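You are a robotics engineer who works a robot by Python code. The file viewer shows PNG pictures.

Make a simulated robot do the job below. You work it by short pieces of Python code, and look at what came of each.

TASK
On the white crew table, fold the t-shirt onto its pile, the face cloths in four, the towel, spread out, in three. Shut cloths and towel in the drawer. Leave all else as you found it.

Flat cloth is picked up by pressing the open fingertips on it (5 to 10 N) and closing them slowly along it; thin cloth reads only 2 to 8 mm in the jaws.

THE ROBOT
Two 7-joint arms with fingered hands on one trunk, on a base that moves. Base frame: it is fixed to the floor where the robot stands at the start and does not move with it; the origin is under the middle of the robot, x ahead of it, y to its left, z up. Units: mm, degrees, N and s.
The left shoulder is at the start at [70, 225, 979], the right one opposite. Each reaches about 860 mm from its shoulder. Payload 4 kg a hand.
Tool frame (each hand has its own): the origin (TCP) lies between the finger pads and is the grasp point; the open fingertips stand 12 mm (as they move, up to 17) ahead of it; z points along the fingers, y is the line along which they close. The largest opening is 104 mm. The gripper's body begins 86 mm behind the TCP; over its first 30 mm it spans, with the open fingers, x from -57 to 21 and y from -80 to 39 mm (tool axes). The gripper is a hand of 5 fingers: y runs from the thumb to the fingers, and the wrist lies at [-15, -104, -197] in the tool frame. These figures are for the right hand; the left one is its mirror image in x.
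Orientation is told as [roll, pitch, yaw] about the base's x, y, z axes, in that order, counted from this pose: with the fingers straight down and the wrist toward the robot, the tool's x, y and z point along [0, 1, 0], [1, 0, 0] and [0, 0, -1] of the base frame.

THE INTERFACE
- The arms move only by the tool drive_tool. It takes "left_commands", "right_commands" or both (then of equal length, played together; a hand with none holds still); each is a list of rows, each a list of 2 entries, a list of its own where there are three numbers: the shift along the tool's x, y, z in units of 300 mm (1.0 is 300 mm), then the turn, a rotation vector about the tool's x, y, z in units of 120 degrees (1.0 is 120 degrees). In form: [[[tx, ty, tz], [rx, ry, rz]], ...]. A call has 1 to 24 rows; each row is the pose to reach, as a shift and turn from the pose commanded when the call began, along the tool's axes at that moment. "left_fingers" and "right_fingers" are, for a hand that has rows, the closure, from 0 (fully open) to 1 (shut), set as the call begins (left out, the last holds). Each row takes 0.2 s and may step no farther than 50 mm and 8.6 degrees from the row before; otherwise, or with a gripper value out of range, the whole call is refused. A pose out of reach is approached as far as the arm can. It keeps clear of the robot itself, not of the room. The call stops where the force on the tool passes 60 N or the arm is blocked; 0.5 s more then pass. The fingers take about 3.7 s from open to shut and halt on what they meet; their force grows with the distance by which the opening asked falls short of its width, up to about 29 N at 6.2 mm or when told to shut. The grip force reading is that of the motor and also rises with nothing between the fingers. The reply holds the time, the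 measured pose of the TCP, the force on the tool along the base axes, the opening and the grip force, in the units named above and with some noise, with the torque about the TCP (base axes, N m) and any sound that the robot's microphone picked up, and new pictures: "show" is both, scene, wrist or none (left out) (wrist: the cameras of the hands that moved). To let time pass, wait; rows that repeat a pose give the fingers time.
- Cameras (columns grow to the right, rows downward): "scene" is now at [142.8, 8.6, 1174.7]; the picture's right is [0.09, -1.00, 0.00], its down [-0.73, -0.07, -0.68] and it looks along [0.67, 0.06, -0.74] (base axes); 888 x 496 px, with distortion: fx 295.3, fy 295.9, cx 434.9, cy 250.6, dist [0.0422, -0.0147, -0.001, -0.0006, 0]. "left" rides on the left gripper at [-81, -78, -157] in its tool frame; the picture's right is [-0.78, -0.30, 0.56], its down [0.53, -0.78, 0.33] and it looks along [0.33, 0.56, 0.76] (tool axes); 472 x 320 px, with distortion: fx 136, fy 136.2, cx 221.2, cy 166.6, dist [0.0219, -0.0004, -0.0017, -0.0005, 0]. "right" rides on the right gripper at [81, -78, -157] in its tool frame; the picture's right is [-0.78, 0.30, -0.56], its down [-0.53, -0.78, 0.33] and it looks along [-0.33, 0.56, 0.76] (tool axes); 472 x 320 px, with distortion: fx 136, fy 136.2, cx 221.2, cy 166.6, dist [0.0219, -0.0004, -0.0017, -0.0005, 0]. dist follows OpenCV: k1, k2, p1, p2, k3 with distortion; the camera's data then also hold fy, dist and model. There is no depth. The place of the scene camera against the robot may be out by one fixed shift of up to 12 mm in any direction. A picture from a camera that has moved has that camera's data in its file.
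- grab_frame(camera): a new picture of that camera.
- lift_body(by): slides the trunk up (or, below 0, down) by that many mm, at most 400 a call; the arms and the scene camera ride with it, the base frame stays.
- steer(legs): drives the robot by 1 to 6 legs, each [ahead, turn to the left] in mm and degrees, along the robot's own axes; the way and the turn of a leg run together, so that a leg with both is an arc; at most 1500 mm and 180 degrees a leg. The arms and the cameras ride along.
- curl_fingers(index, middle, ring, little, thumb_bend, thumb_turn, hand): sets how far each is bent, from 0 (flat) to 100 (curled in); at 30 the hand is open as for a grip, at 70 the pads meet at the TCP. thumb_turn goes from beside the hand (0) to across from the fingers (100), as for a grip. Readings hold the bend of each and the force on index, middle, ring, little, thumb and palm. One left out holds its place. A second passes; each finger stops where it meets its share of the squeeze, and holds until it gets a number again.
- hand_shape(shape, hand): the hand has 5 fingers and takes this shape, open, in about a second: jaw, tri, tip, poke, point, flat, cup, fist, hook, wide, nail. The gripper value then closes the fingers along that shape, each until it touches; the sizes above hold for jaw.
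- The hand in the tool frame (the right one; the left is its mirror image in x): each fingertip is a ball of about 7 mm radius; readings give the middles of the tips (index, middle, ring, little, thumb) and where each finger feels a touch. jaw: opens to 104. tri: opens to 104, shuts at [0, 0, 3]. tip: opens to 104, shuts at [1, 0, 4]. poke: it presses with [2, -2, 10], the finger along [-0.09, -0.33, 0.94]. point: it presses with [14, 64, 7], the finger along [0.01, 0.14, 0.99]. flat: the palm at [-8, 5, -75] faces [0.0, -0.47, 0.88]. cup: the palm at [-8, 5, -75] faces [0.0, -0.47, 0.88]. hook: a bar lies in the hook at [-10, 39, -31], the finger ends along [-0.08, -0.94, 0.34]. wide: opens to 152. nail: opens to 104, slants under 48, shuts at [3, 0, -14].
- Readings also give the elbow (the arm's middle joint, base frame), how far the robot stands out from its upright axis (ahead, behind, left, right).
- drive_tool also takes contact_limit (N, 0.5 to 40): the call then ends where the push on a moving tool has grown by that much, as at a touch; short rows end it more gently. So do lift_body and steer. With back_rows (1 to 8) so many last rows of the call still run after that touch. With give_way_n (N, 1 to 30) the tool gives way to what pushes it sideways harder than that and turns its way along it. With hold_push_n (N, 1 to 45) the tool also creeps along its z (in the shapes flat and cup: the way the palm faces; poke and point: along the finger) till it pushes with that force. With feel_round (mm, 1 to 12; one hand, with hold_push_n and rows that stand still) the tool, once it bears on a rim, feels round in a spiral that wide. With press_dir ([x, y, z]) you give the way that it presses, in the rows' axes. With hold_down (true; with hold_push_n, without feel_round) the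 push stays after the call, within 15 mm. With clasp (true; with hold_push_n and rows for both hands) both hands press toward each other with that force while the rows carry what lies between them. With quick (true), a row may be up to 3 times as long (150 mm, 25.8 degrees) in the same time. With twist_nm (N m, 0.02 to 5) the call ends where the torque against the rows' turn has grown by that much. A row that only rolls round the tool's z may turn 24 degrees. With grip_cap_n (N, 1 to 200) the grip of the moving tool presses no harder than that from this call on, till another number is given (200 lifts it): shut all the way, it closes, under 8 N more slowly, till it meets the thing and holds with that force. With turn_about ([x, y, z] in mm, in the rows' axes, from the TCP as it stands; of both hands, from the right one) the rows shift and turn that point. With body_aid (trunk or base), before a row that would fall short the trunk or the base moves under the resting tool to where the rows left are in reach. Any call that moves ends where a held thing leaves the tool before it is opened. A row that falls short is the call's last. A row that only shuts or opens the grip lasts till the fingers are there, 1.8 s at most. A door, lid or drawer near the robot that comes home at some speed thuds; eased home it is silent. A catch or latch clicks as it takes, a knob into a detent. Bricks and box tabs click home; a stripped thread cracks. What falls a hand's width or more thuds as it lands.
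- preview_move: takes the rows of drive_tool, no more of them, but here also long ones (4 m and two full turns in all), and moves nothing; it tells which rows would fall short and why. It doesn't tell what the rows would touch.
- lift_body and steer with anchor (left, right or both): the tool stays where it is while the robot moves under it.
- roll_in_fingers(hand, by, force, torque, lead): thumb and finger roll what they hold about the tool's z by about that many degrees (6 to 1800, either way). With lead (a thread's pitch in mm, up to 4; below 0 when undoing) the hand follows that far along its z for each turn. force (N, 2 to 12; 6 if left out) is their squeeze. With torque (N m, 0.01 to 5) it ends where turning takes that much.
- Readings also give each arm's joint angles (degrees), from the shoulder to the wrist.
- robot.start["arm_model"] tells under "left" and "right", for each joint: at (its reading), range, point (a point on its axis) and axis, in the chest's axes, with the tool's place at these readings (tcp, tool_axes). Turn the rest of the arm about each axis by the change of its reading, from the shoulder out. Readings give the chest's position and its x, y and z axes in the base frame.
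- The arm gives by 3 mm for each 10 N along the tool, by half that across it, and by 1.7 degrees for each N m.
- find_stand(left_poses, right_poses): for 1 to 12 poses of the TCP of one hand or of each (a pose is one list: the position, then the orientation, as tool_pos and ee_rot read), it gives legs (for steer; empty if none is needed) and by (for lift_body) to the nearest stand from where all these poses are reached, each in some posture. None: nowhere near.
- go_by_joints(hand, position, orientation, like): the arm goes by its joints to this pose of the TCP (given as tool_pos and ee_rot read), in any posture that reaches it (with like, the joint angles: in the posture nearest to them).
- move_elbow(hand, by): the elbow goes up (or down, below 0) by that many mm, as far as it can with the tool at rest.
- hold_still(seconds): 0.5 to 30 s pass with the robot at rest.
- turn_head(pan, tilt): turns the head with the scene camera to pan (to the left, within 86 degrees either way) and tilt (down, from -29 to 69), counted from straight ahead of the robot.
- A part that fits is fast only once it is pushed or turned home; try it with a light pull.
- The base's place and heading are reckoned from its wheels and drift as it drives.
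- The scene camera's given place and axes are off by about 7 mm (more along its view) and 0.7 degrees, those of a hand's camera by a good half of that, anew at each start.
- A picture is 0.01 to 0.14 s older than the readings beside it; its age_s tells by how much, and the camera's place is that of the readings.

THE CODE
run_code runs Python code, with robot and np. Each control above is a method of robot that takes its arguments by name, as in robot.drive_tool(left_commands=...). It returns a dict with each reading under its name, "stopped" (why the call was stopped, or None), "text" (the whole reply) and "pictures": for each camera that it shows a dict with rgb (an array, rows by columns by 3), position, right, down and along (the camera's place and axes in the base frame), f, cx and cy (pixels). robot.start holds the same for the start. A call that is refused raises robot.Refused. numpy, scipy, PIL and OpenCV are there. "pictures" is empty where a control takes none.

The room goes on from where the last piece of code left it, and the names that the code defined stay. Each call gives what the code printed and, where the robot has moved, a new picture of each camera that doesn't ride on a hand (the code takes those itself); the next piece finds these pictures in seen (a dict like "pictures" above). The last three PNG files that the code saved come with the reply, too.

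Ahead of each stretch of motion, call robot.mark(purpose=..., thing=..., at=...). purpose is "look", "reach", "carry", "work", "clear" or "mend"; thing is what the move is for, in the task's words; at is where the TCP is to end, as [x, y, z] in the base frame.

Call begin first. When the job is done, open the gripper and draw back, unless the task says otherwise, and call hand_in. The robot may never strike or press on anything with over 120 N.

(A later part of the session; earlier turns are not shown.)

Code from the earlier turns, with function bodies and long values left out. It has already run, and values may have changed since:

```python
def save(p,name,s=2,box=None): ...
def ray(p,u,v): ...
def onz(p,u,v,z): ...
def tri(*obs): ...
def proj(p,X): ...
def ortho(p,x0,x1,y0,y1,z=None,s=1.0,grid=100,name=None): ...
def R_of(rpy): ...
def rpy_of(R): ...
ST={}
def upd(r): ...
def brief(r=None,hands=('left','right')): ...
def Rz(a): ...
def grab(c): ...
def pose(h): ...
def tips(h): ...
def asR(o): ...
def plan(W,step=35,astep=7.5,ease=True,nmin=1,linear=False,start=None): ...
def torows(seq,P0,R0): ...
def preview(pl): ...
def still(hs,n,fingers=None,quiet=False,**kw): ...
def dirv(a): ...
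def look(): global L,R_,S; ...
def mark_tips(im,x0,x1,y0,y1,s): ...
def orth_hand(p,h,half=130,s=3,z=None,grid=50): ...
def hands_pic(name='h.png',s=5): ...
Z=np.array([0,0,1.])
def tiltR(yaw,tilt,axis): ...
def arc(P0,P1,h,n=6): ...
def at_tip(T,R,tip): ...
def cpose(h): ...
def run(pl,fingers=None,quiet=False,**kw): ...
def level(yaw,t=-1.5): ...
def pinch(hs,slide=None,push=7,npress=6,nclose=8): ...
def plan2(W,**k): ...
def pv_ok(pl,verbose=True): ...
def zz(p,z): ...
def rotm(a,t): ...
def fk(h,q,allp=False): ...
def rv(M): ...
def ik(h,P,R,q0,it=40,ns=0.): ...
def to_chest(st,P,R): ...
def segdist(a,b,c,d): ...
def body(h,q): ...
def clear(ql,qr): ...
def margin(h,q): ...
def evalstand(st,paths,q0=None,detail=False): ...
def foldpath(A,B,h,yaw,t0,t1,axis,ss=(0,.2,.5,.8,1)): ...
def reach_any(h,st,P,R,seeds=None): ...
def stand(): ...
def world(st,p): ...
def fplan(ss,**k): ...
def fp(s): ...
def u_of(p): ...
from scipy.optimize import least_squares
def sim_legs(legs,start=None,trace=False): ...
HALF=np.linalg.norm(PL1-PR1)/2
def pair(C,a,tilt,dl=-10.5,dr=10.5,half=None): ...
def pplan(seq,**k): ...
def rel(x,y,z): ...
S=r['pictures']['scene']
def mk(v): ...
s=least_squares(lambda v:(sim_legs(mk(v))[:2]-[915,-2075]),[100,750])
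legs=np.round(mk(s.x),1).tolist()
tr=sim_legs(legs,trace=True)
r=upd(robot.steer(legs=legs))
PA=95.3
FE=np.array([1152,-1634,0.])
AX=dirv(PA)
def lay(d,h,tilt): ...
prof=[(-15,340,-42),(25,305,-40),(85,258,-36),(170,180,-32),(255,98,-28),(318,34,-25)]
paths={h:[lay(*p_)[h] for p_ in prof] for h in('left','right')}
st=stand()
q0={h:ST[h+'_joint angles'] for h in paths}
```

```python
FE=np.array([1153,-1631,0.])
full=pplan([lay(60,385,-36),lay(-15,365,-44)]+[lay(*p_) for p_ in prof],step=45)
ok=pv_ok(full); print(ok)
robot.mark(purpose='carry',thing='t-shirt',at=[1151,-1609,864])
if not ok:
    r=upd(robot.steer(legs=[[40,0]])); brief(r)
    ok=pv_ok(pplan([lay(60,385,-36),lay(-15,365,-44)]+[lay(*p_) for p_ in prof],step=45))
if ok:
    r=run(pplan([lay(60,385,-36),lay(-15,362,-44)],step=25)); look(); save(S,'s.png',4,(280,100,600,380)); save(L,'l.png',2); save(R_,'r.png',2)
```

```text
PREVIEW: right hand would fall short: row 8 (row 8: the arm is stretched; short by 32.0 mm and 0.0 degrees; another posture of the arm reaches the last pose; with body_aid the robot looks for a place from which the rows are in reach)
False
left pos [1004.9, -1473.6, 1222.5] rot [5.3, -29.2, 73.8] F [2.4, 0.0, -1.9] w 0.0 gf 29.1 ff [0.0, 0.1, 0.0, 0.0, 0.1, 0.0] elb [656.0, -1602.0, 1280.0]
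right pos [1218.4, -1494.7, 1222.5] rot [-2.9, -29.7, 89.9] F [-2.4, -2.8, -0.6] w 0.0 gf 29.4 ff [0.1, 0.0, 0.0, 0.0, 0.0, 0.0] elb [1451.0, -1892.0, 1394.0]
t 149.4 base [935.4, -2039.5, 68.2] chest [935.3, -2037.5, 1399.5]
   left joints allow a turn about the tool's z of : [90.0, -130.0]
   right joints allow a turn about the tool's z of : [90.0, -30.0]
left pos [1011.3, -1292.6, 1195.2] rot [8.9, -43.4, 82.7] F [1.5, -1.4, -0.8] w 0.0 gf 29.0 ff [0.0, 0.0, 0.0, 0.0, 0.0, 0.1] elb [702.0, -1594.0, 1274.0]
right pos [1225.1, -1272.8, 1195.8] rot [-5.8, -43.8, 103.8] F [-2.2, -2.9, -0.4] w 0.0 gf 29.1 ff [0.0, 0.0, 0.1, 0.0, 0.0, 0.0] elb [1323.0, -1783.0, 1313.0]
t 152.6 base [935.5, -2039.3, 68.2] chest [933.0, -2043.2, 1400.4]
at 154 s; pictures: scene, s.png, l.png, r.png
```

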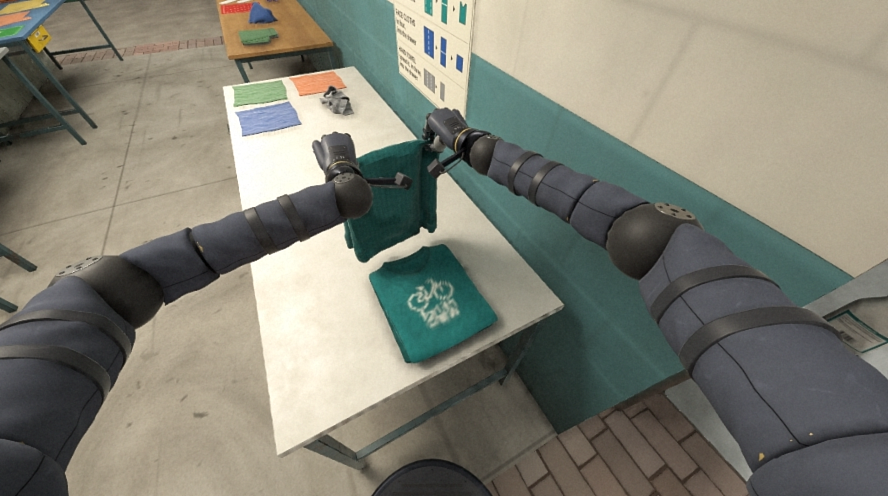

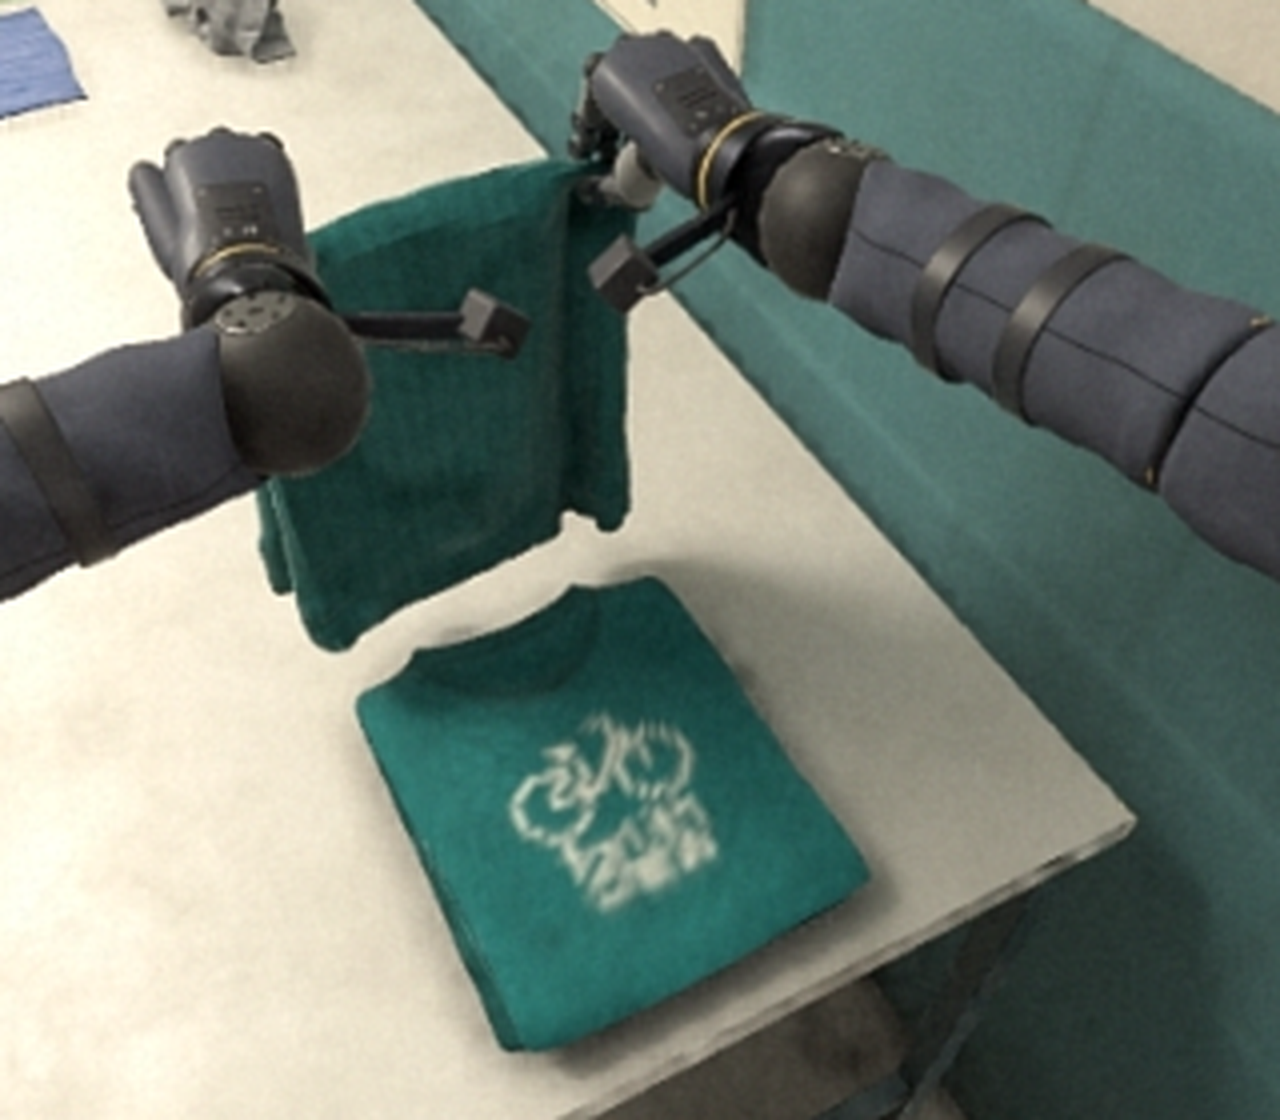

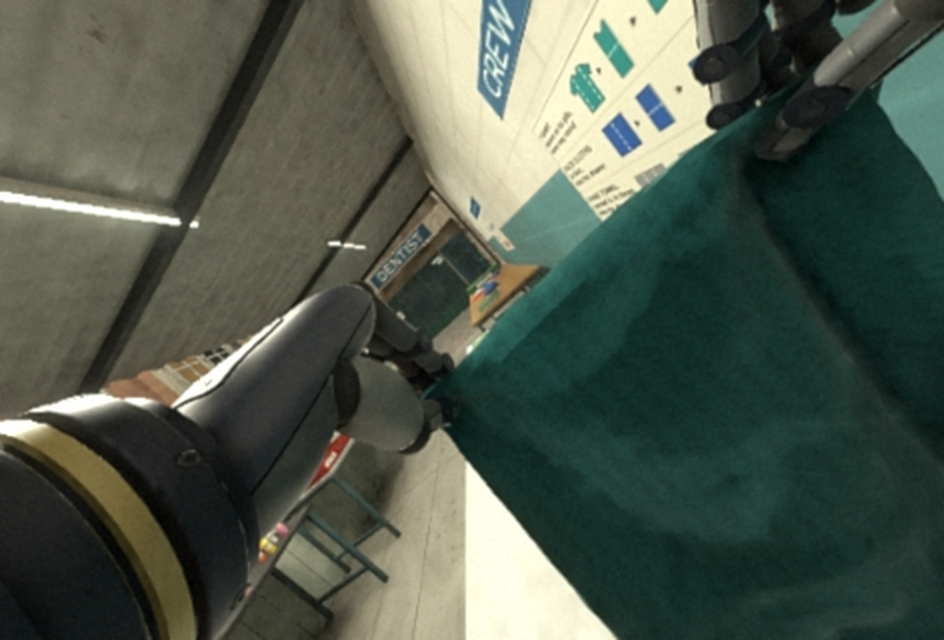

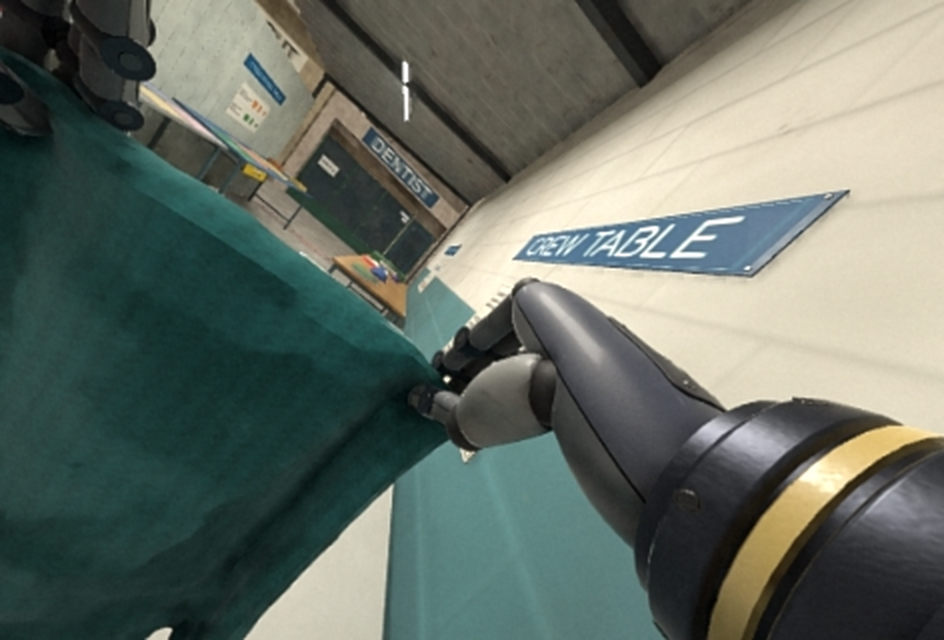

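```python
ortho(S,900,1400,-1750,-1150,s=2,z=828,grid=50,name='a.png')
for u,v in ((335,650),(560,530),(615,530),(280,592),(450,590)):
    o,d=ray(S,280+u/4,100+v/4)
    print((u,v),[(o+d*((np.array([1118,-1283,0])-off*AX-o)@AX)/(d@AX)).round() for off in(-30,0,30,60)])
```

```text
(335, 650) [array([  985., -1265.,   809.]), array([  985., -1295.,   845.]), array([  985., -1325.,   881.]), array([  985., -1356.,   918.])]
(560, 530) [array([ 1193., -1246.,   854.]), array([ 1184., -1277.,   889.]), array([ 1174., -1308.,   923.]), array([ 1164., -1339.,   957.])]
(615, 530) [array([ 1246., -1241.,   829.]), array([ 1234., -1272.,   864.]), array([ 1222., -1304.,   900.]), array([ 1209., -1335.,   935.])]
(280, 592) [array([  959., -1268.,   897.]), array([  960., -1298.,   930.]), array([  961., -1328.,   962.]), array([  962., -1358.,   994.])]
(450, 590) [array([ 1090., -1255.,   830.]), array([ 1085., -1286.,   865.]), array([ 1080., -1317.,   901.]), array([ 1075., -1347.,   936.])]
at 154 s; pictures: a.png
```

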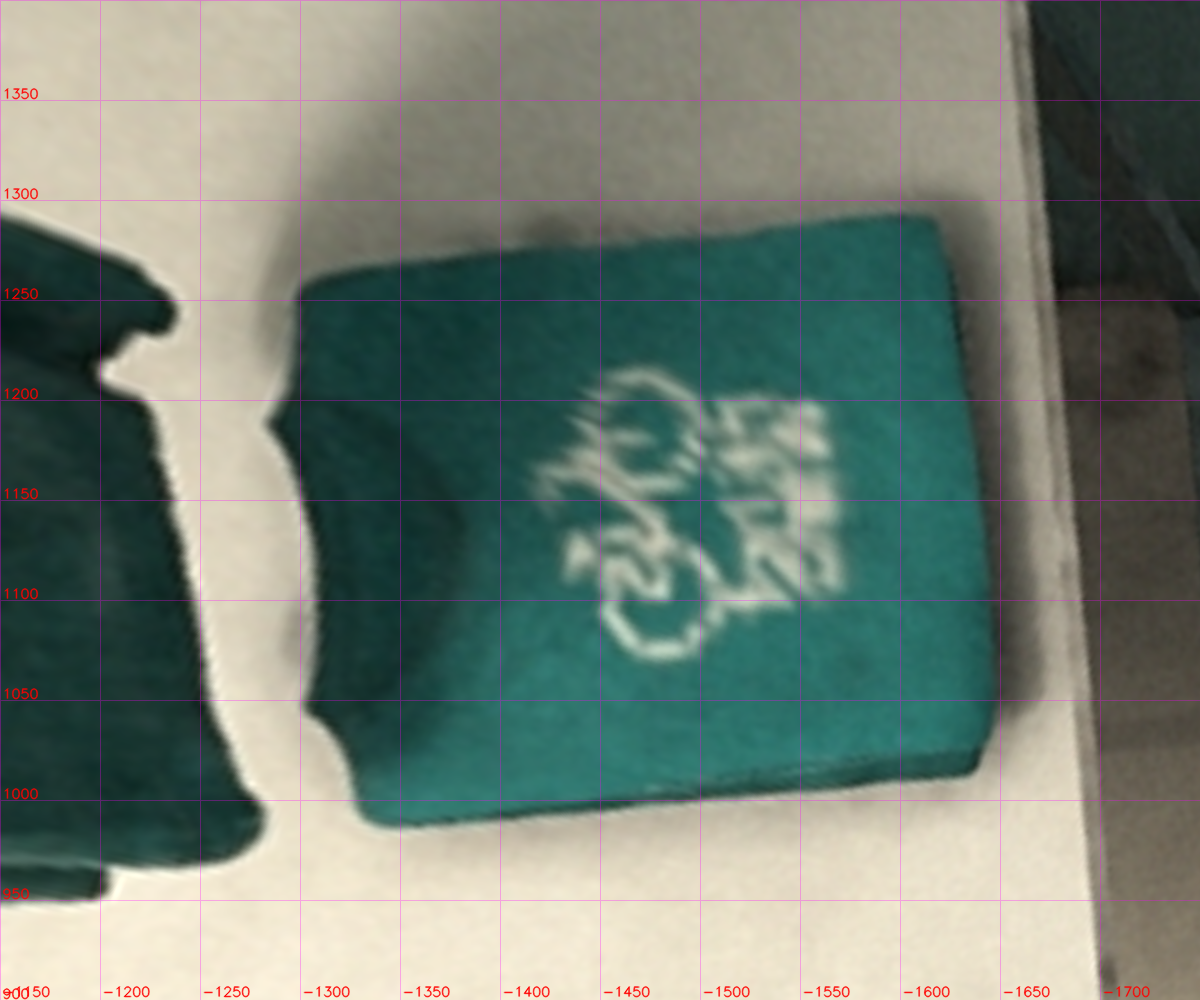

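```python
FE=np.array([1155,-1638,0.]); PA=96; AX=dirv(PA)
pl=pplan([lay(-18,325,-43),lay(30,292,-41),lay(85,254,-37),lay(125,218,-35)],step=18)
if pv_ok(pl):
    r=run(pl); look(); save(S,'s.png',4,(280,130,600,410)); save(L,'l.png',2); save(R_,'r.png',2)
```

```text
left joints allow a turn about the tool's z of : [110.0, -100.0]
   right joints allow a turn about the tool's z of : [190.0, -120.0]
left pos [1026.2, -1435.3, 1048.6] rot [6.0, -34.9, 85.2] F [0.1, -0.1, -1.0] w 0.0 gf 29.5 ff [0.0, 0.0, 0.0, 0.0, 0.0, 0.0] elb [708.0, -1639.0, 1196.0]
right pos [1239.8, -1412.5, 1048.3] rot [-4.2, -34.8, 103.0] F [-2.4, -0.8, -1.2] w 0.0 gf 29.6 ff [0.0, 0.1, 0.0, 0.0, 0.1, 0.0] elb [1391.0, -1887.0, 1230.0]
t 157.2 base [935.5, -2039.3, 68.2] chest [933.1, -2043.4, 1400.1]
at 157 s; pictures: scene, s.png, l.png, r.png
```

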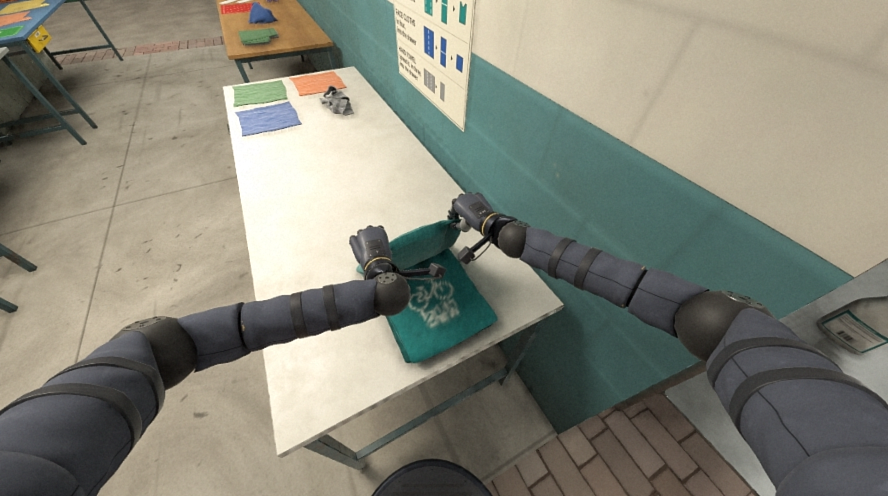

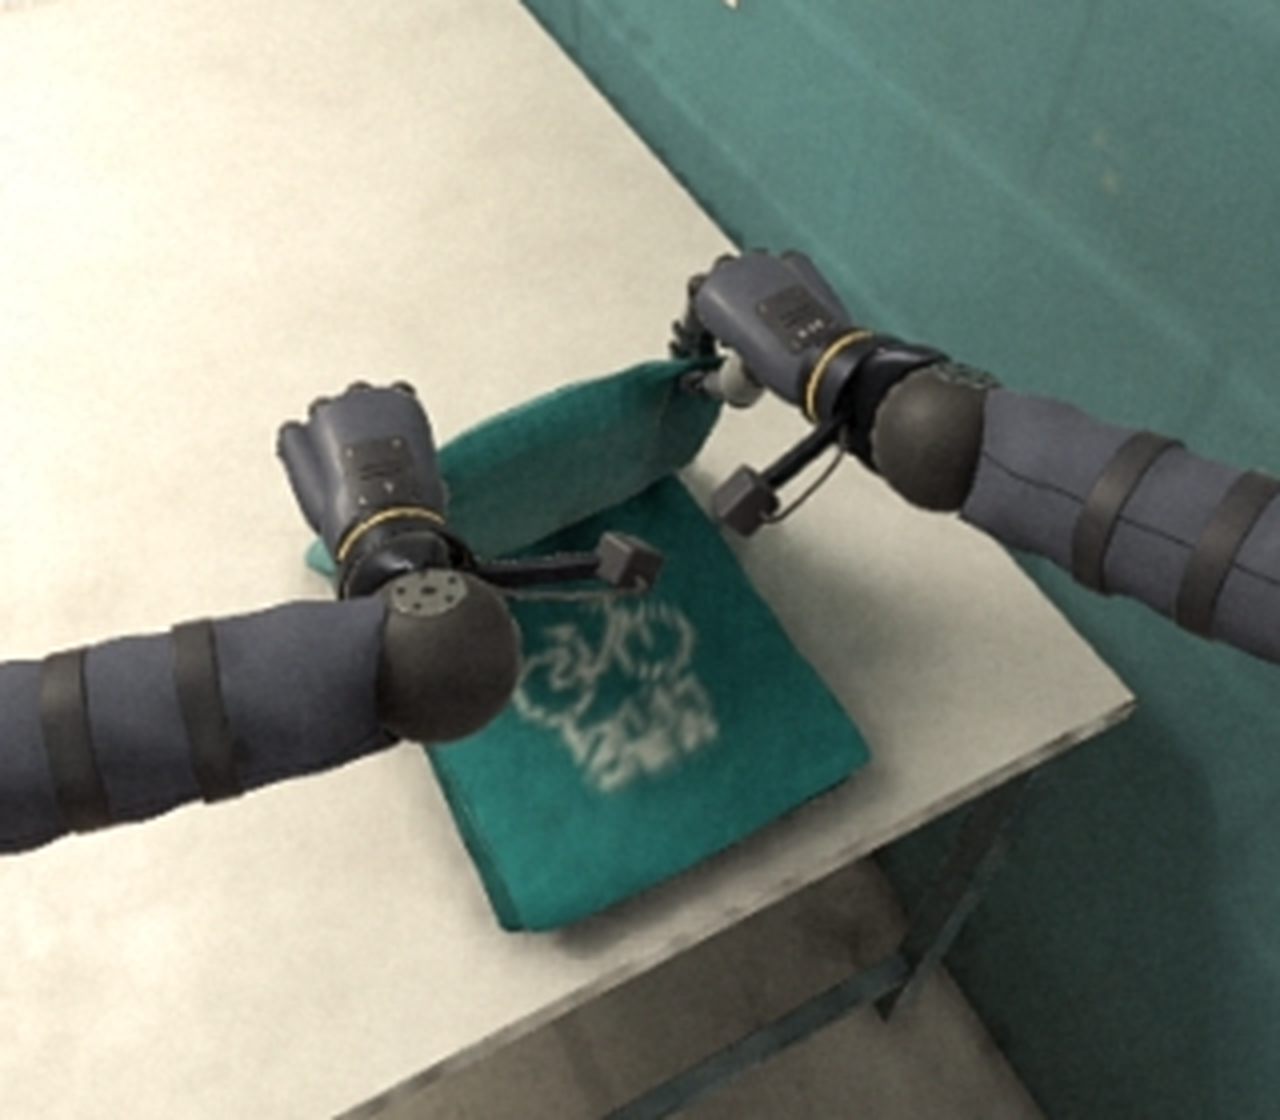

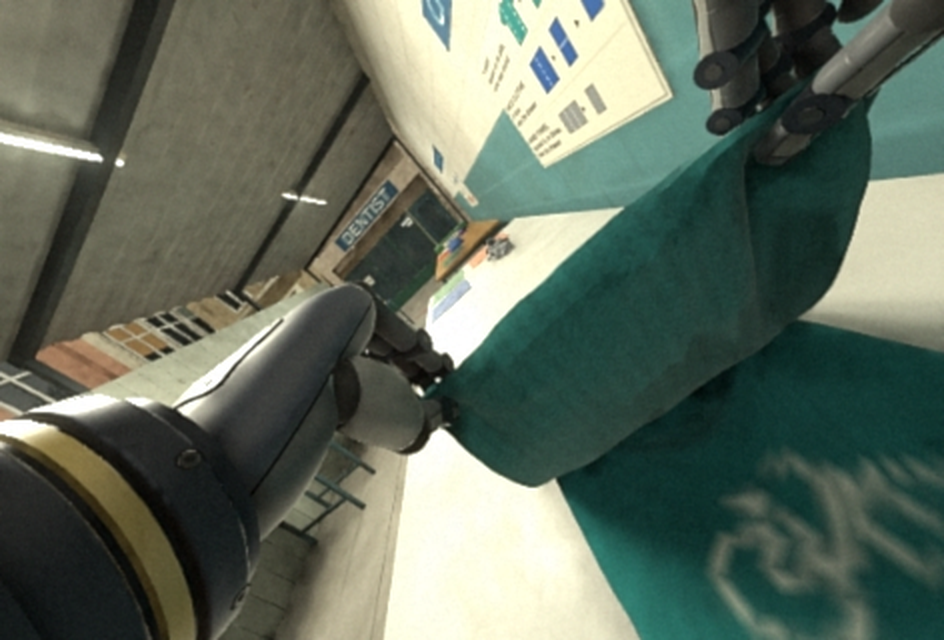

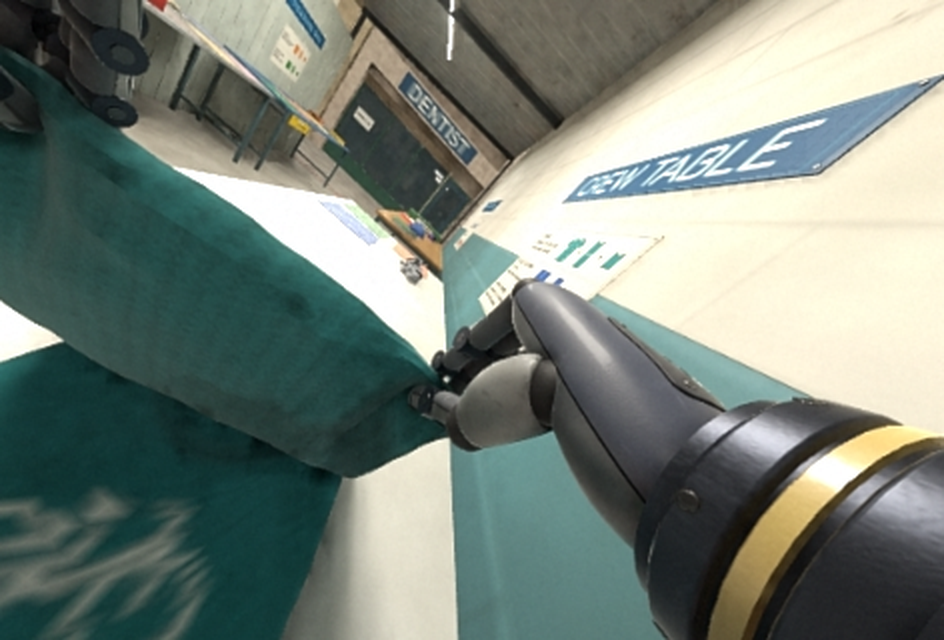

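```python
FE=np.array([1158,-1638,0.])
pl=pplan([lay(175,172,-32),lay(255,97,-28),lay(318,36,-25)],step=20)
if pv_ok(pl):
    r=run(pl); look(); save(L,'l.png',2); save(R_,'r.png',2); ortho(S,900,1400,-1750,-1150,s=2,z=845,grid=50,name='a.png')
```

```text
left joints allow a turn about the tool's z of : [130.0, -60.0]
   right joints allow a turn about the tool's z of : [110.0, -280.0]
left pos [1049.3, -1627.4, 866.5] rot [4.2, -24.6, 86.1] F [2.3, 1.6, -0.3] w 0.0 gf 29.4 ff [0.0, 0.0, 0.0, 0.0, 0.1, 0.1] elb [752.0, -1738.0, 1110.0]
right pos [1263.3, -1604.1, 865.8] rot [-3.1, -24.9, 103.0] F [-2.0, -0.9, -0.2] w 0.0 gf 28.9 ff [0.1, 0.0, 0.0, 0.0, 0.0, 0.0] elb [1380.0, -2041.0, 1147.0]
t 160.9 base [935.5, -2039.3, 68.2] chest [933.0, -2043.3, 1399.9]
at 162 s; pictures: scene, l.png, r.png, a.png
```

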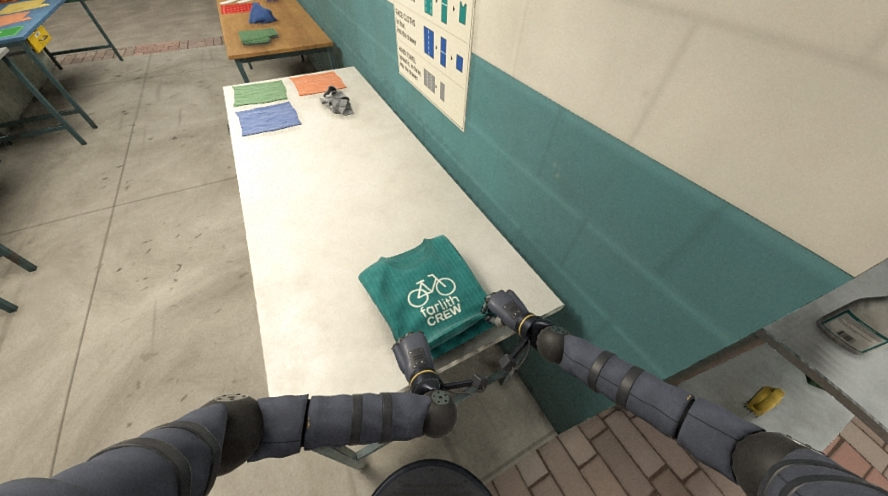

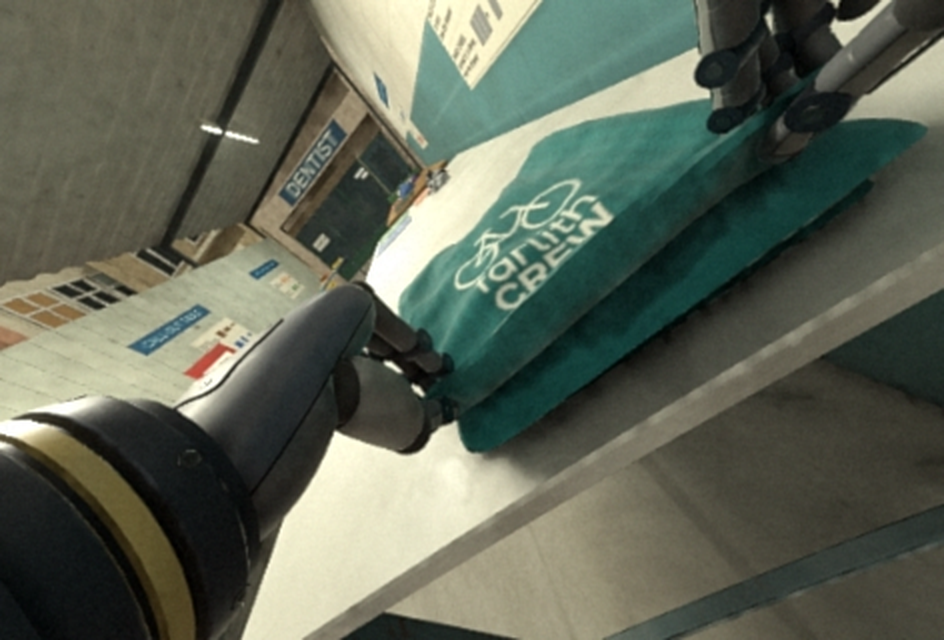

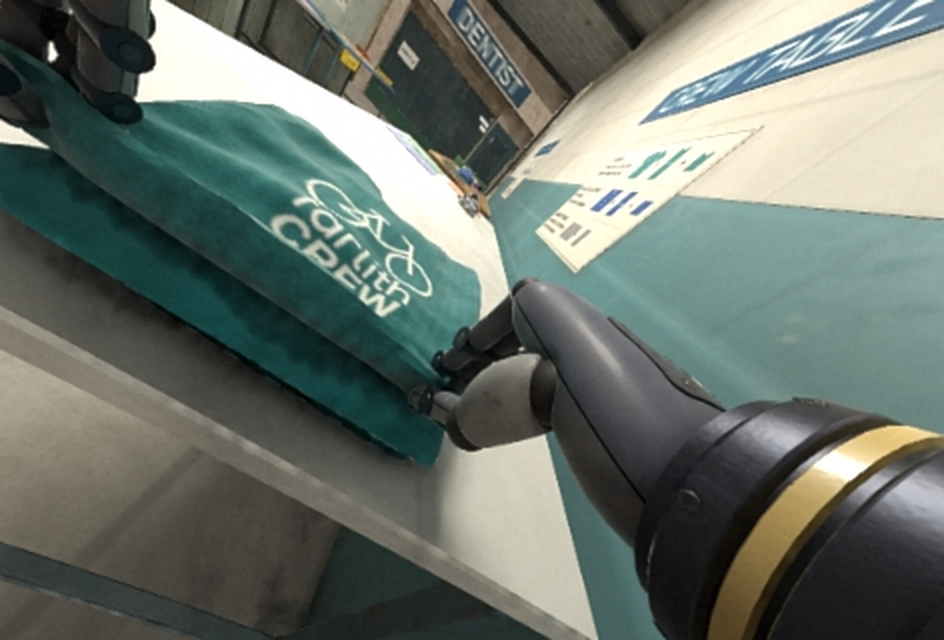

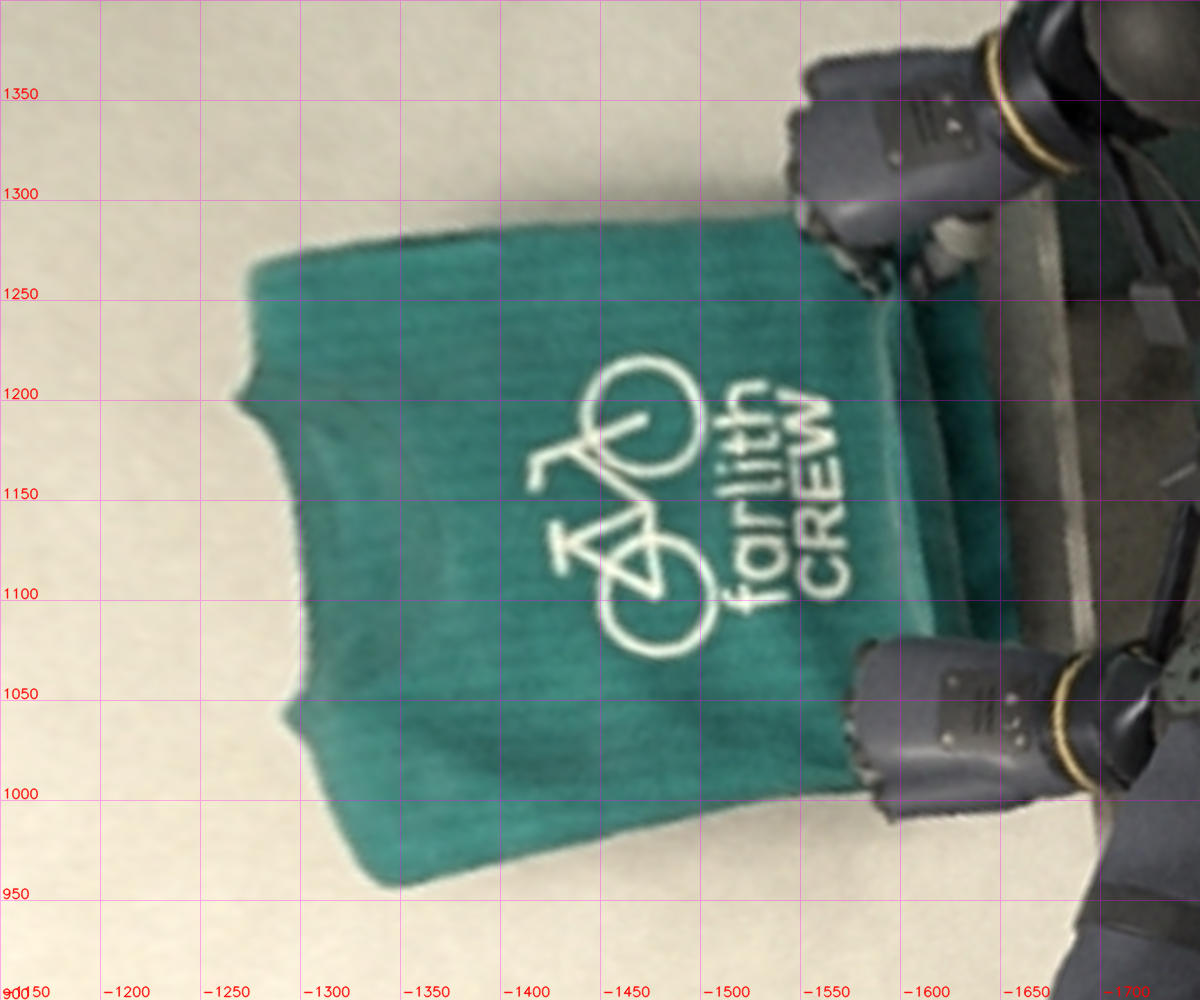

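```python
robot.mark(purpose='clear',thing='t-shirt',at=[1000,-1700,940])
PL1,RL1=pose('left');PR1,RR1=pose('right'); EX=dirv(PA+90)
p1=plan2({'left':[(PL1-22*AX-3*Z,RL1)],'right':[(PR1-22*AX-3*Z,RR1)]},step=4,ease=False,nmin=7)
p2=plan({'left':[(PL1-55*AX+25*Z,RL1),(PL1-60*AX+120*Z+120*EX,tiltR(70,-15,EX))],'right':[(PR1-55*AX+25*Z,RR1),(PR1-100*AX+120*Z-10*EX,tiltR(90,-15,EX))]},step=28,start={h:p1[h][-1] for h in p1})
pl={h:p1[h]+p2[h] for h in p1}
if pv_ok(pl):
    r=run(pl,fingers={'left':.5,'right':.5}); look(); save(L,'l.png',3); save(R_,'r.png',3); ortho(S,900,1400,-1750,-1150,s=2,z=845,grid=50,name='a.png')
```

```text
left joints allow a turn about the tool's z of : [120.0, -80.0]
   right joints allow a turn about the tool's z of : [120.0, -30.0]
left pos [935.3, -1699.2, 986.5] rot [6.4, -13.5, 69.4] F [0.2, -0.9, 0.0] w 52.2 gf 0.0 ff [0.1, 0.0, 0.0, 0.0, 0.0, 0.0] elb [613.0, -1699.0, 1171.0]
right pos [1283.4, -1703.3, 985.1] rot [2.0, -15.0, 89.7] F [0.3, -0.5, -1.5] w 51.5 gf 0.1 ff [0.0, 0.0, 0.0, 0.0, 0.0, 0.1] elb [1462.0, -2102.0, 1253.0]
t 166.0 base [935.5, -2039.3, 68.2] chest [932.8, -2043.5, 1399.0]
at 166 s; pictures: scene, l.png, r.png, a.png
```

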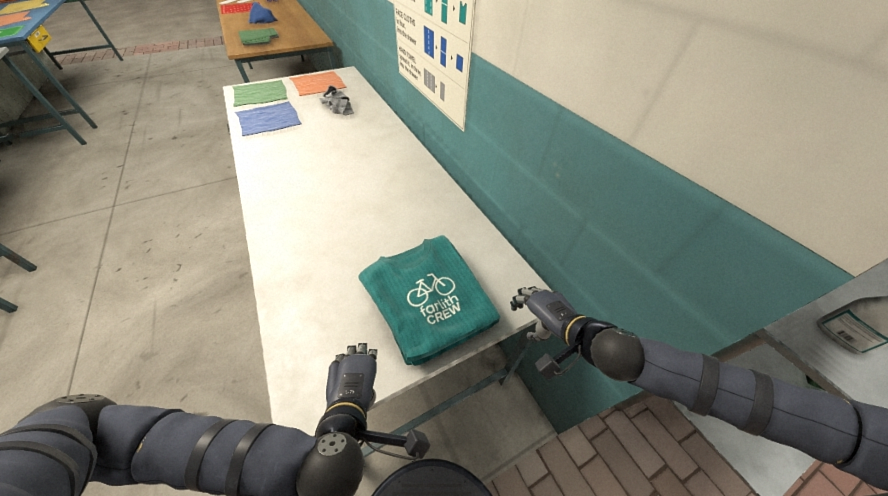

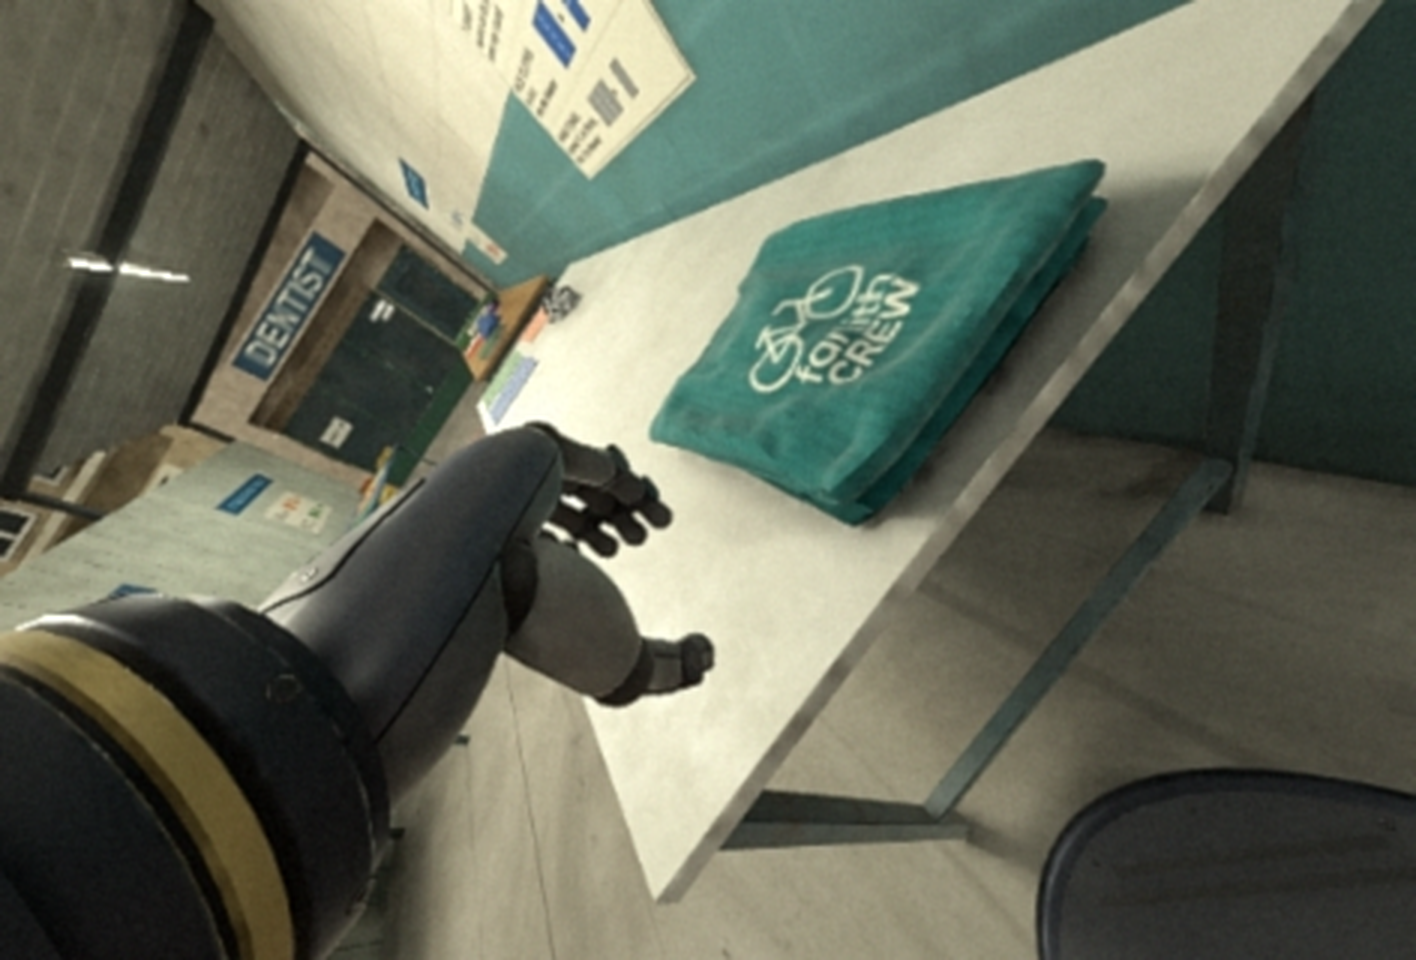

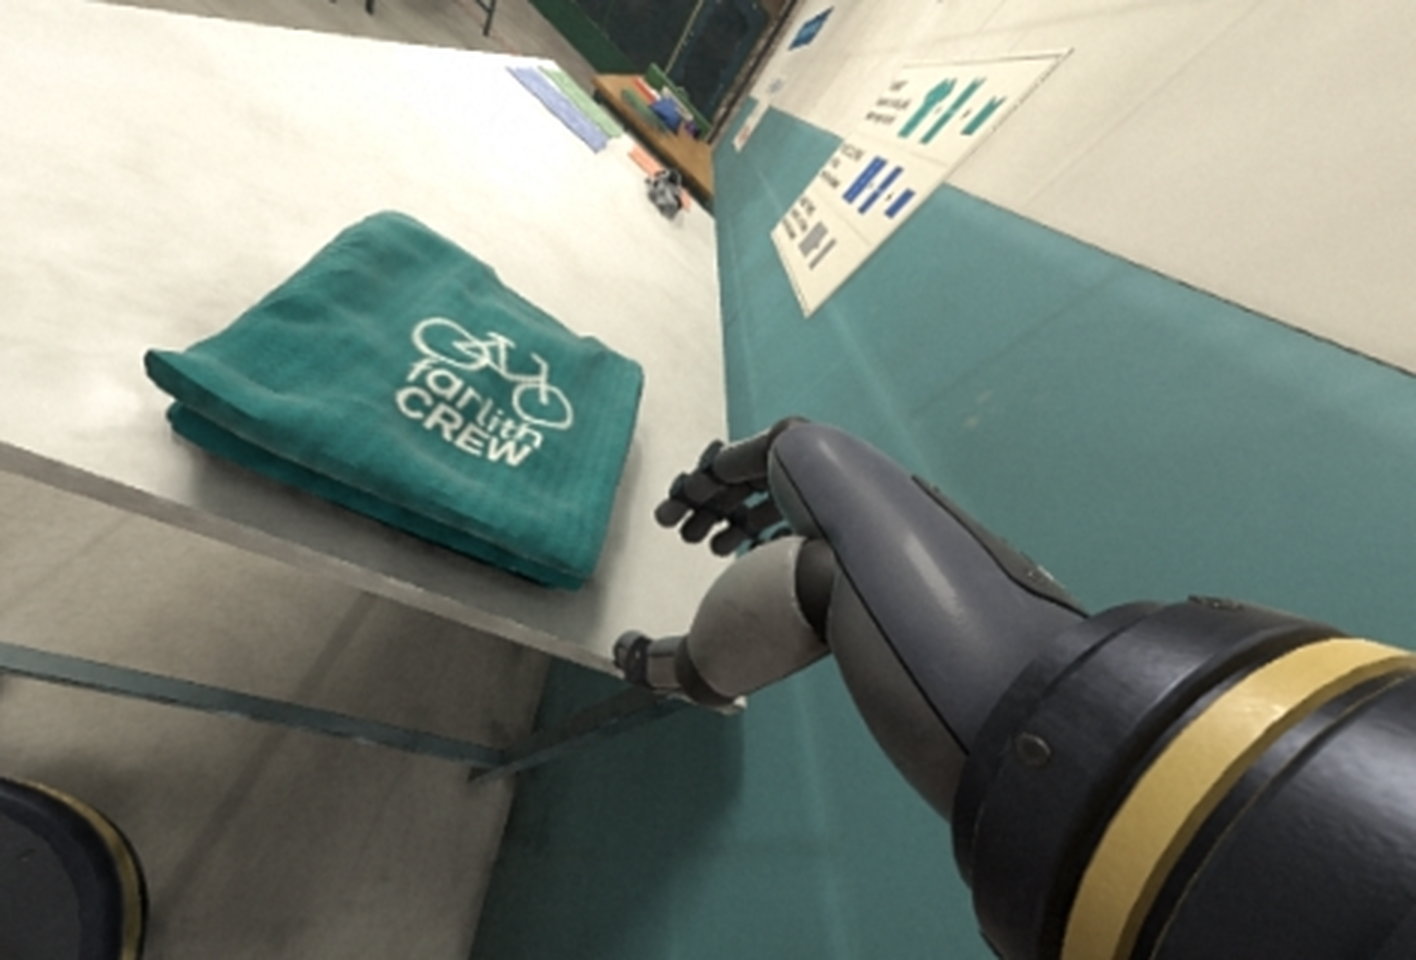

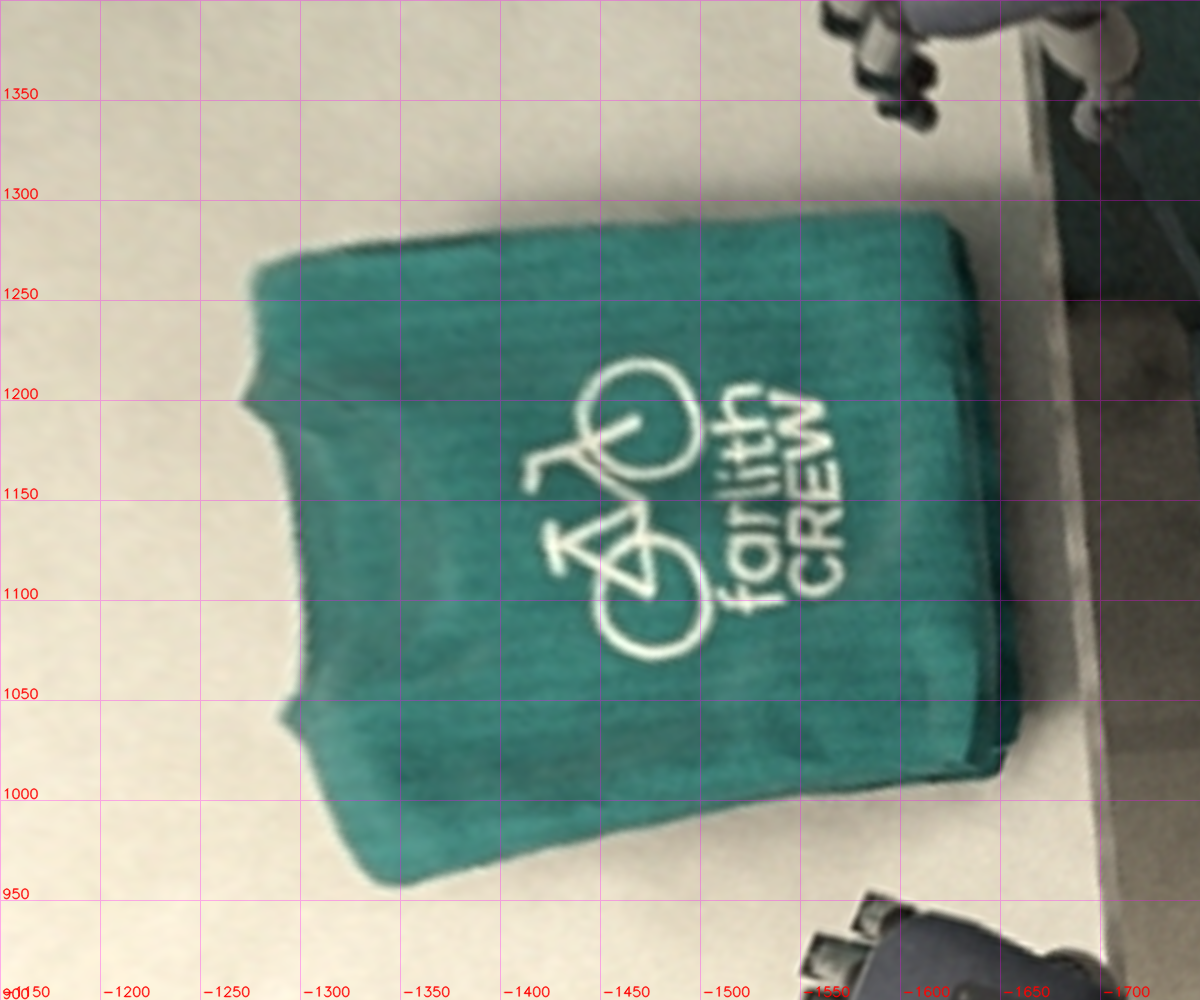

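```python
def mk(v): return [[0,117.1],[v[0],0],[620,-90],[v[1],0]]
tgt=np.array([695,-1712,0])+640*dirv(95.3)-600*dirv(5.3)
s=least_squares(lambda v:(sim_legs(mk(v))[:2]-tgt[:2]),[400,500]); legs=np.round(mk(s.x),1).tolist(); print(legs,sim_legs(legs))
tr=sim_legs(legs,trace=True); print('leg clearance',min(np.hypot(t[0]-735,t[1]+1680) for t in tr))
robot.mark(purpose='reach',thing='face cloths',at=[860,200,850])
r=upd(robot.steer(legs=legs)); brief(r)
look(); save(S,'s.png'); ortho(S,-900,1500,-1200,900,s=.5,z=803,name='a.png');
```

```text
[[0.0, 117.1], [414.5, 0.0], [620.0, -90.0], [593.4, 0.0]] [   38.45596541 -1130.14394609    95.3       ]
leg clearance 376.2847552688015
   cut short : leg 3
left pos [-157.8, -828.8, 986.2] rot [6.5, -13.3, 98.0] F [-0.3, -0.9, -0.3] w 52.2 gf 0.0 ff [0.0, 0.0, 0.0, 0.0, 0.0, 0.1] elb [-440.0, -985.0, 1170.0]
right pos [149.3, -665.0, 984.8] rot [1.8, -14.9, 118.1] F [0.4, -1.5, -1.2] w 51.5 gf 0.1 ff [0.0, 0.1, 0.0, 0.0, 0.0, 0.1] elb [497.0, -930.0, 1253.0]
t 180.7 base [1.9, -1134.4, 96.8] chest [4.7, -1131.6, 1399.0]
at 181 s; pictures: scene, s.png, a.png
```

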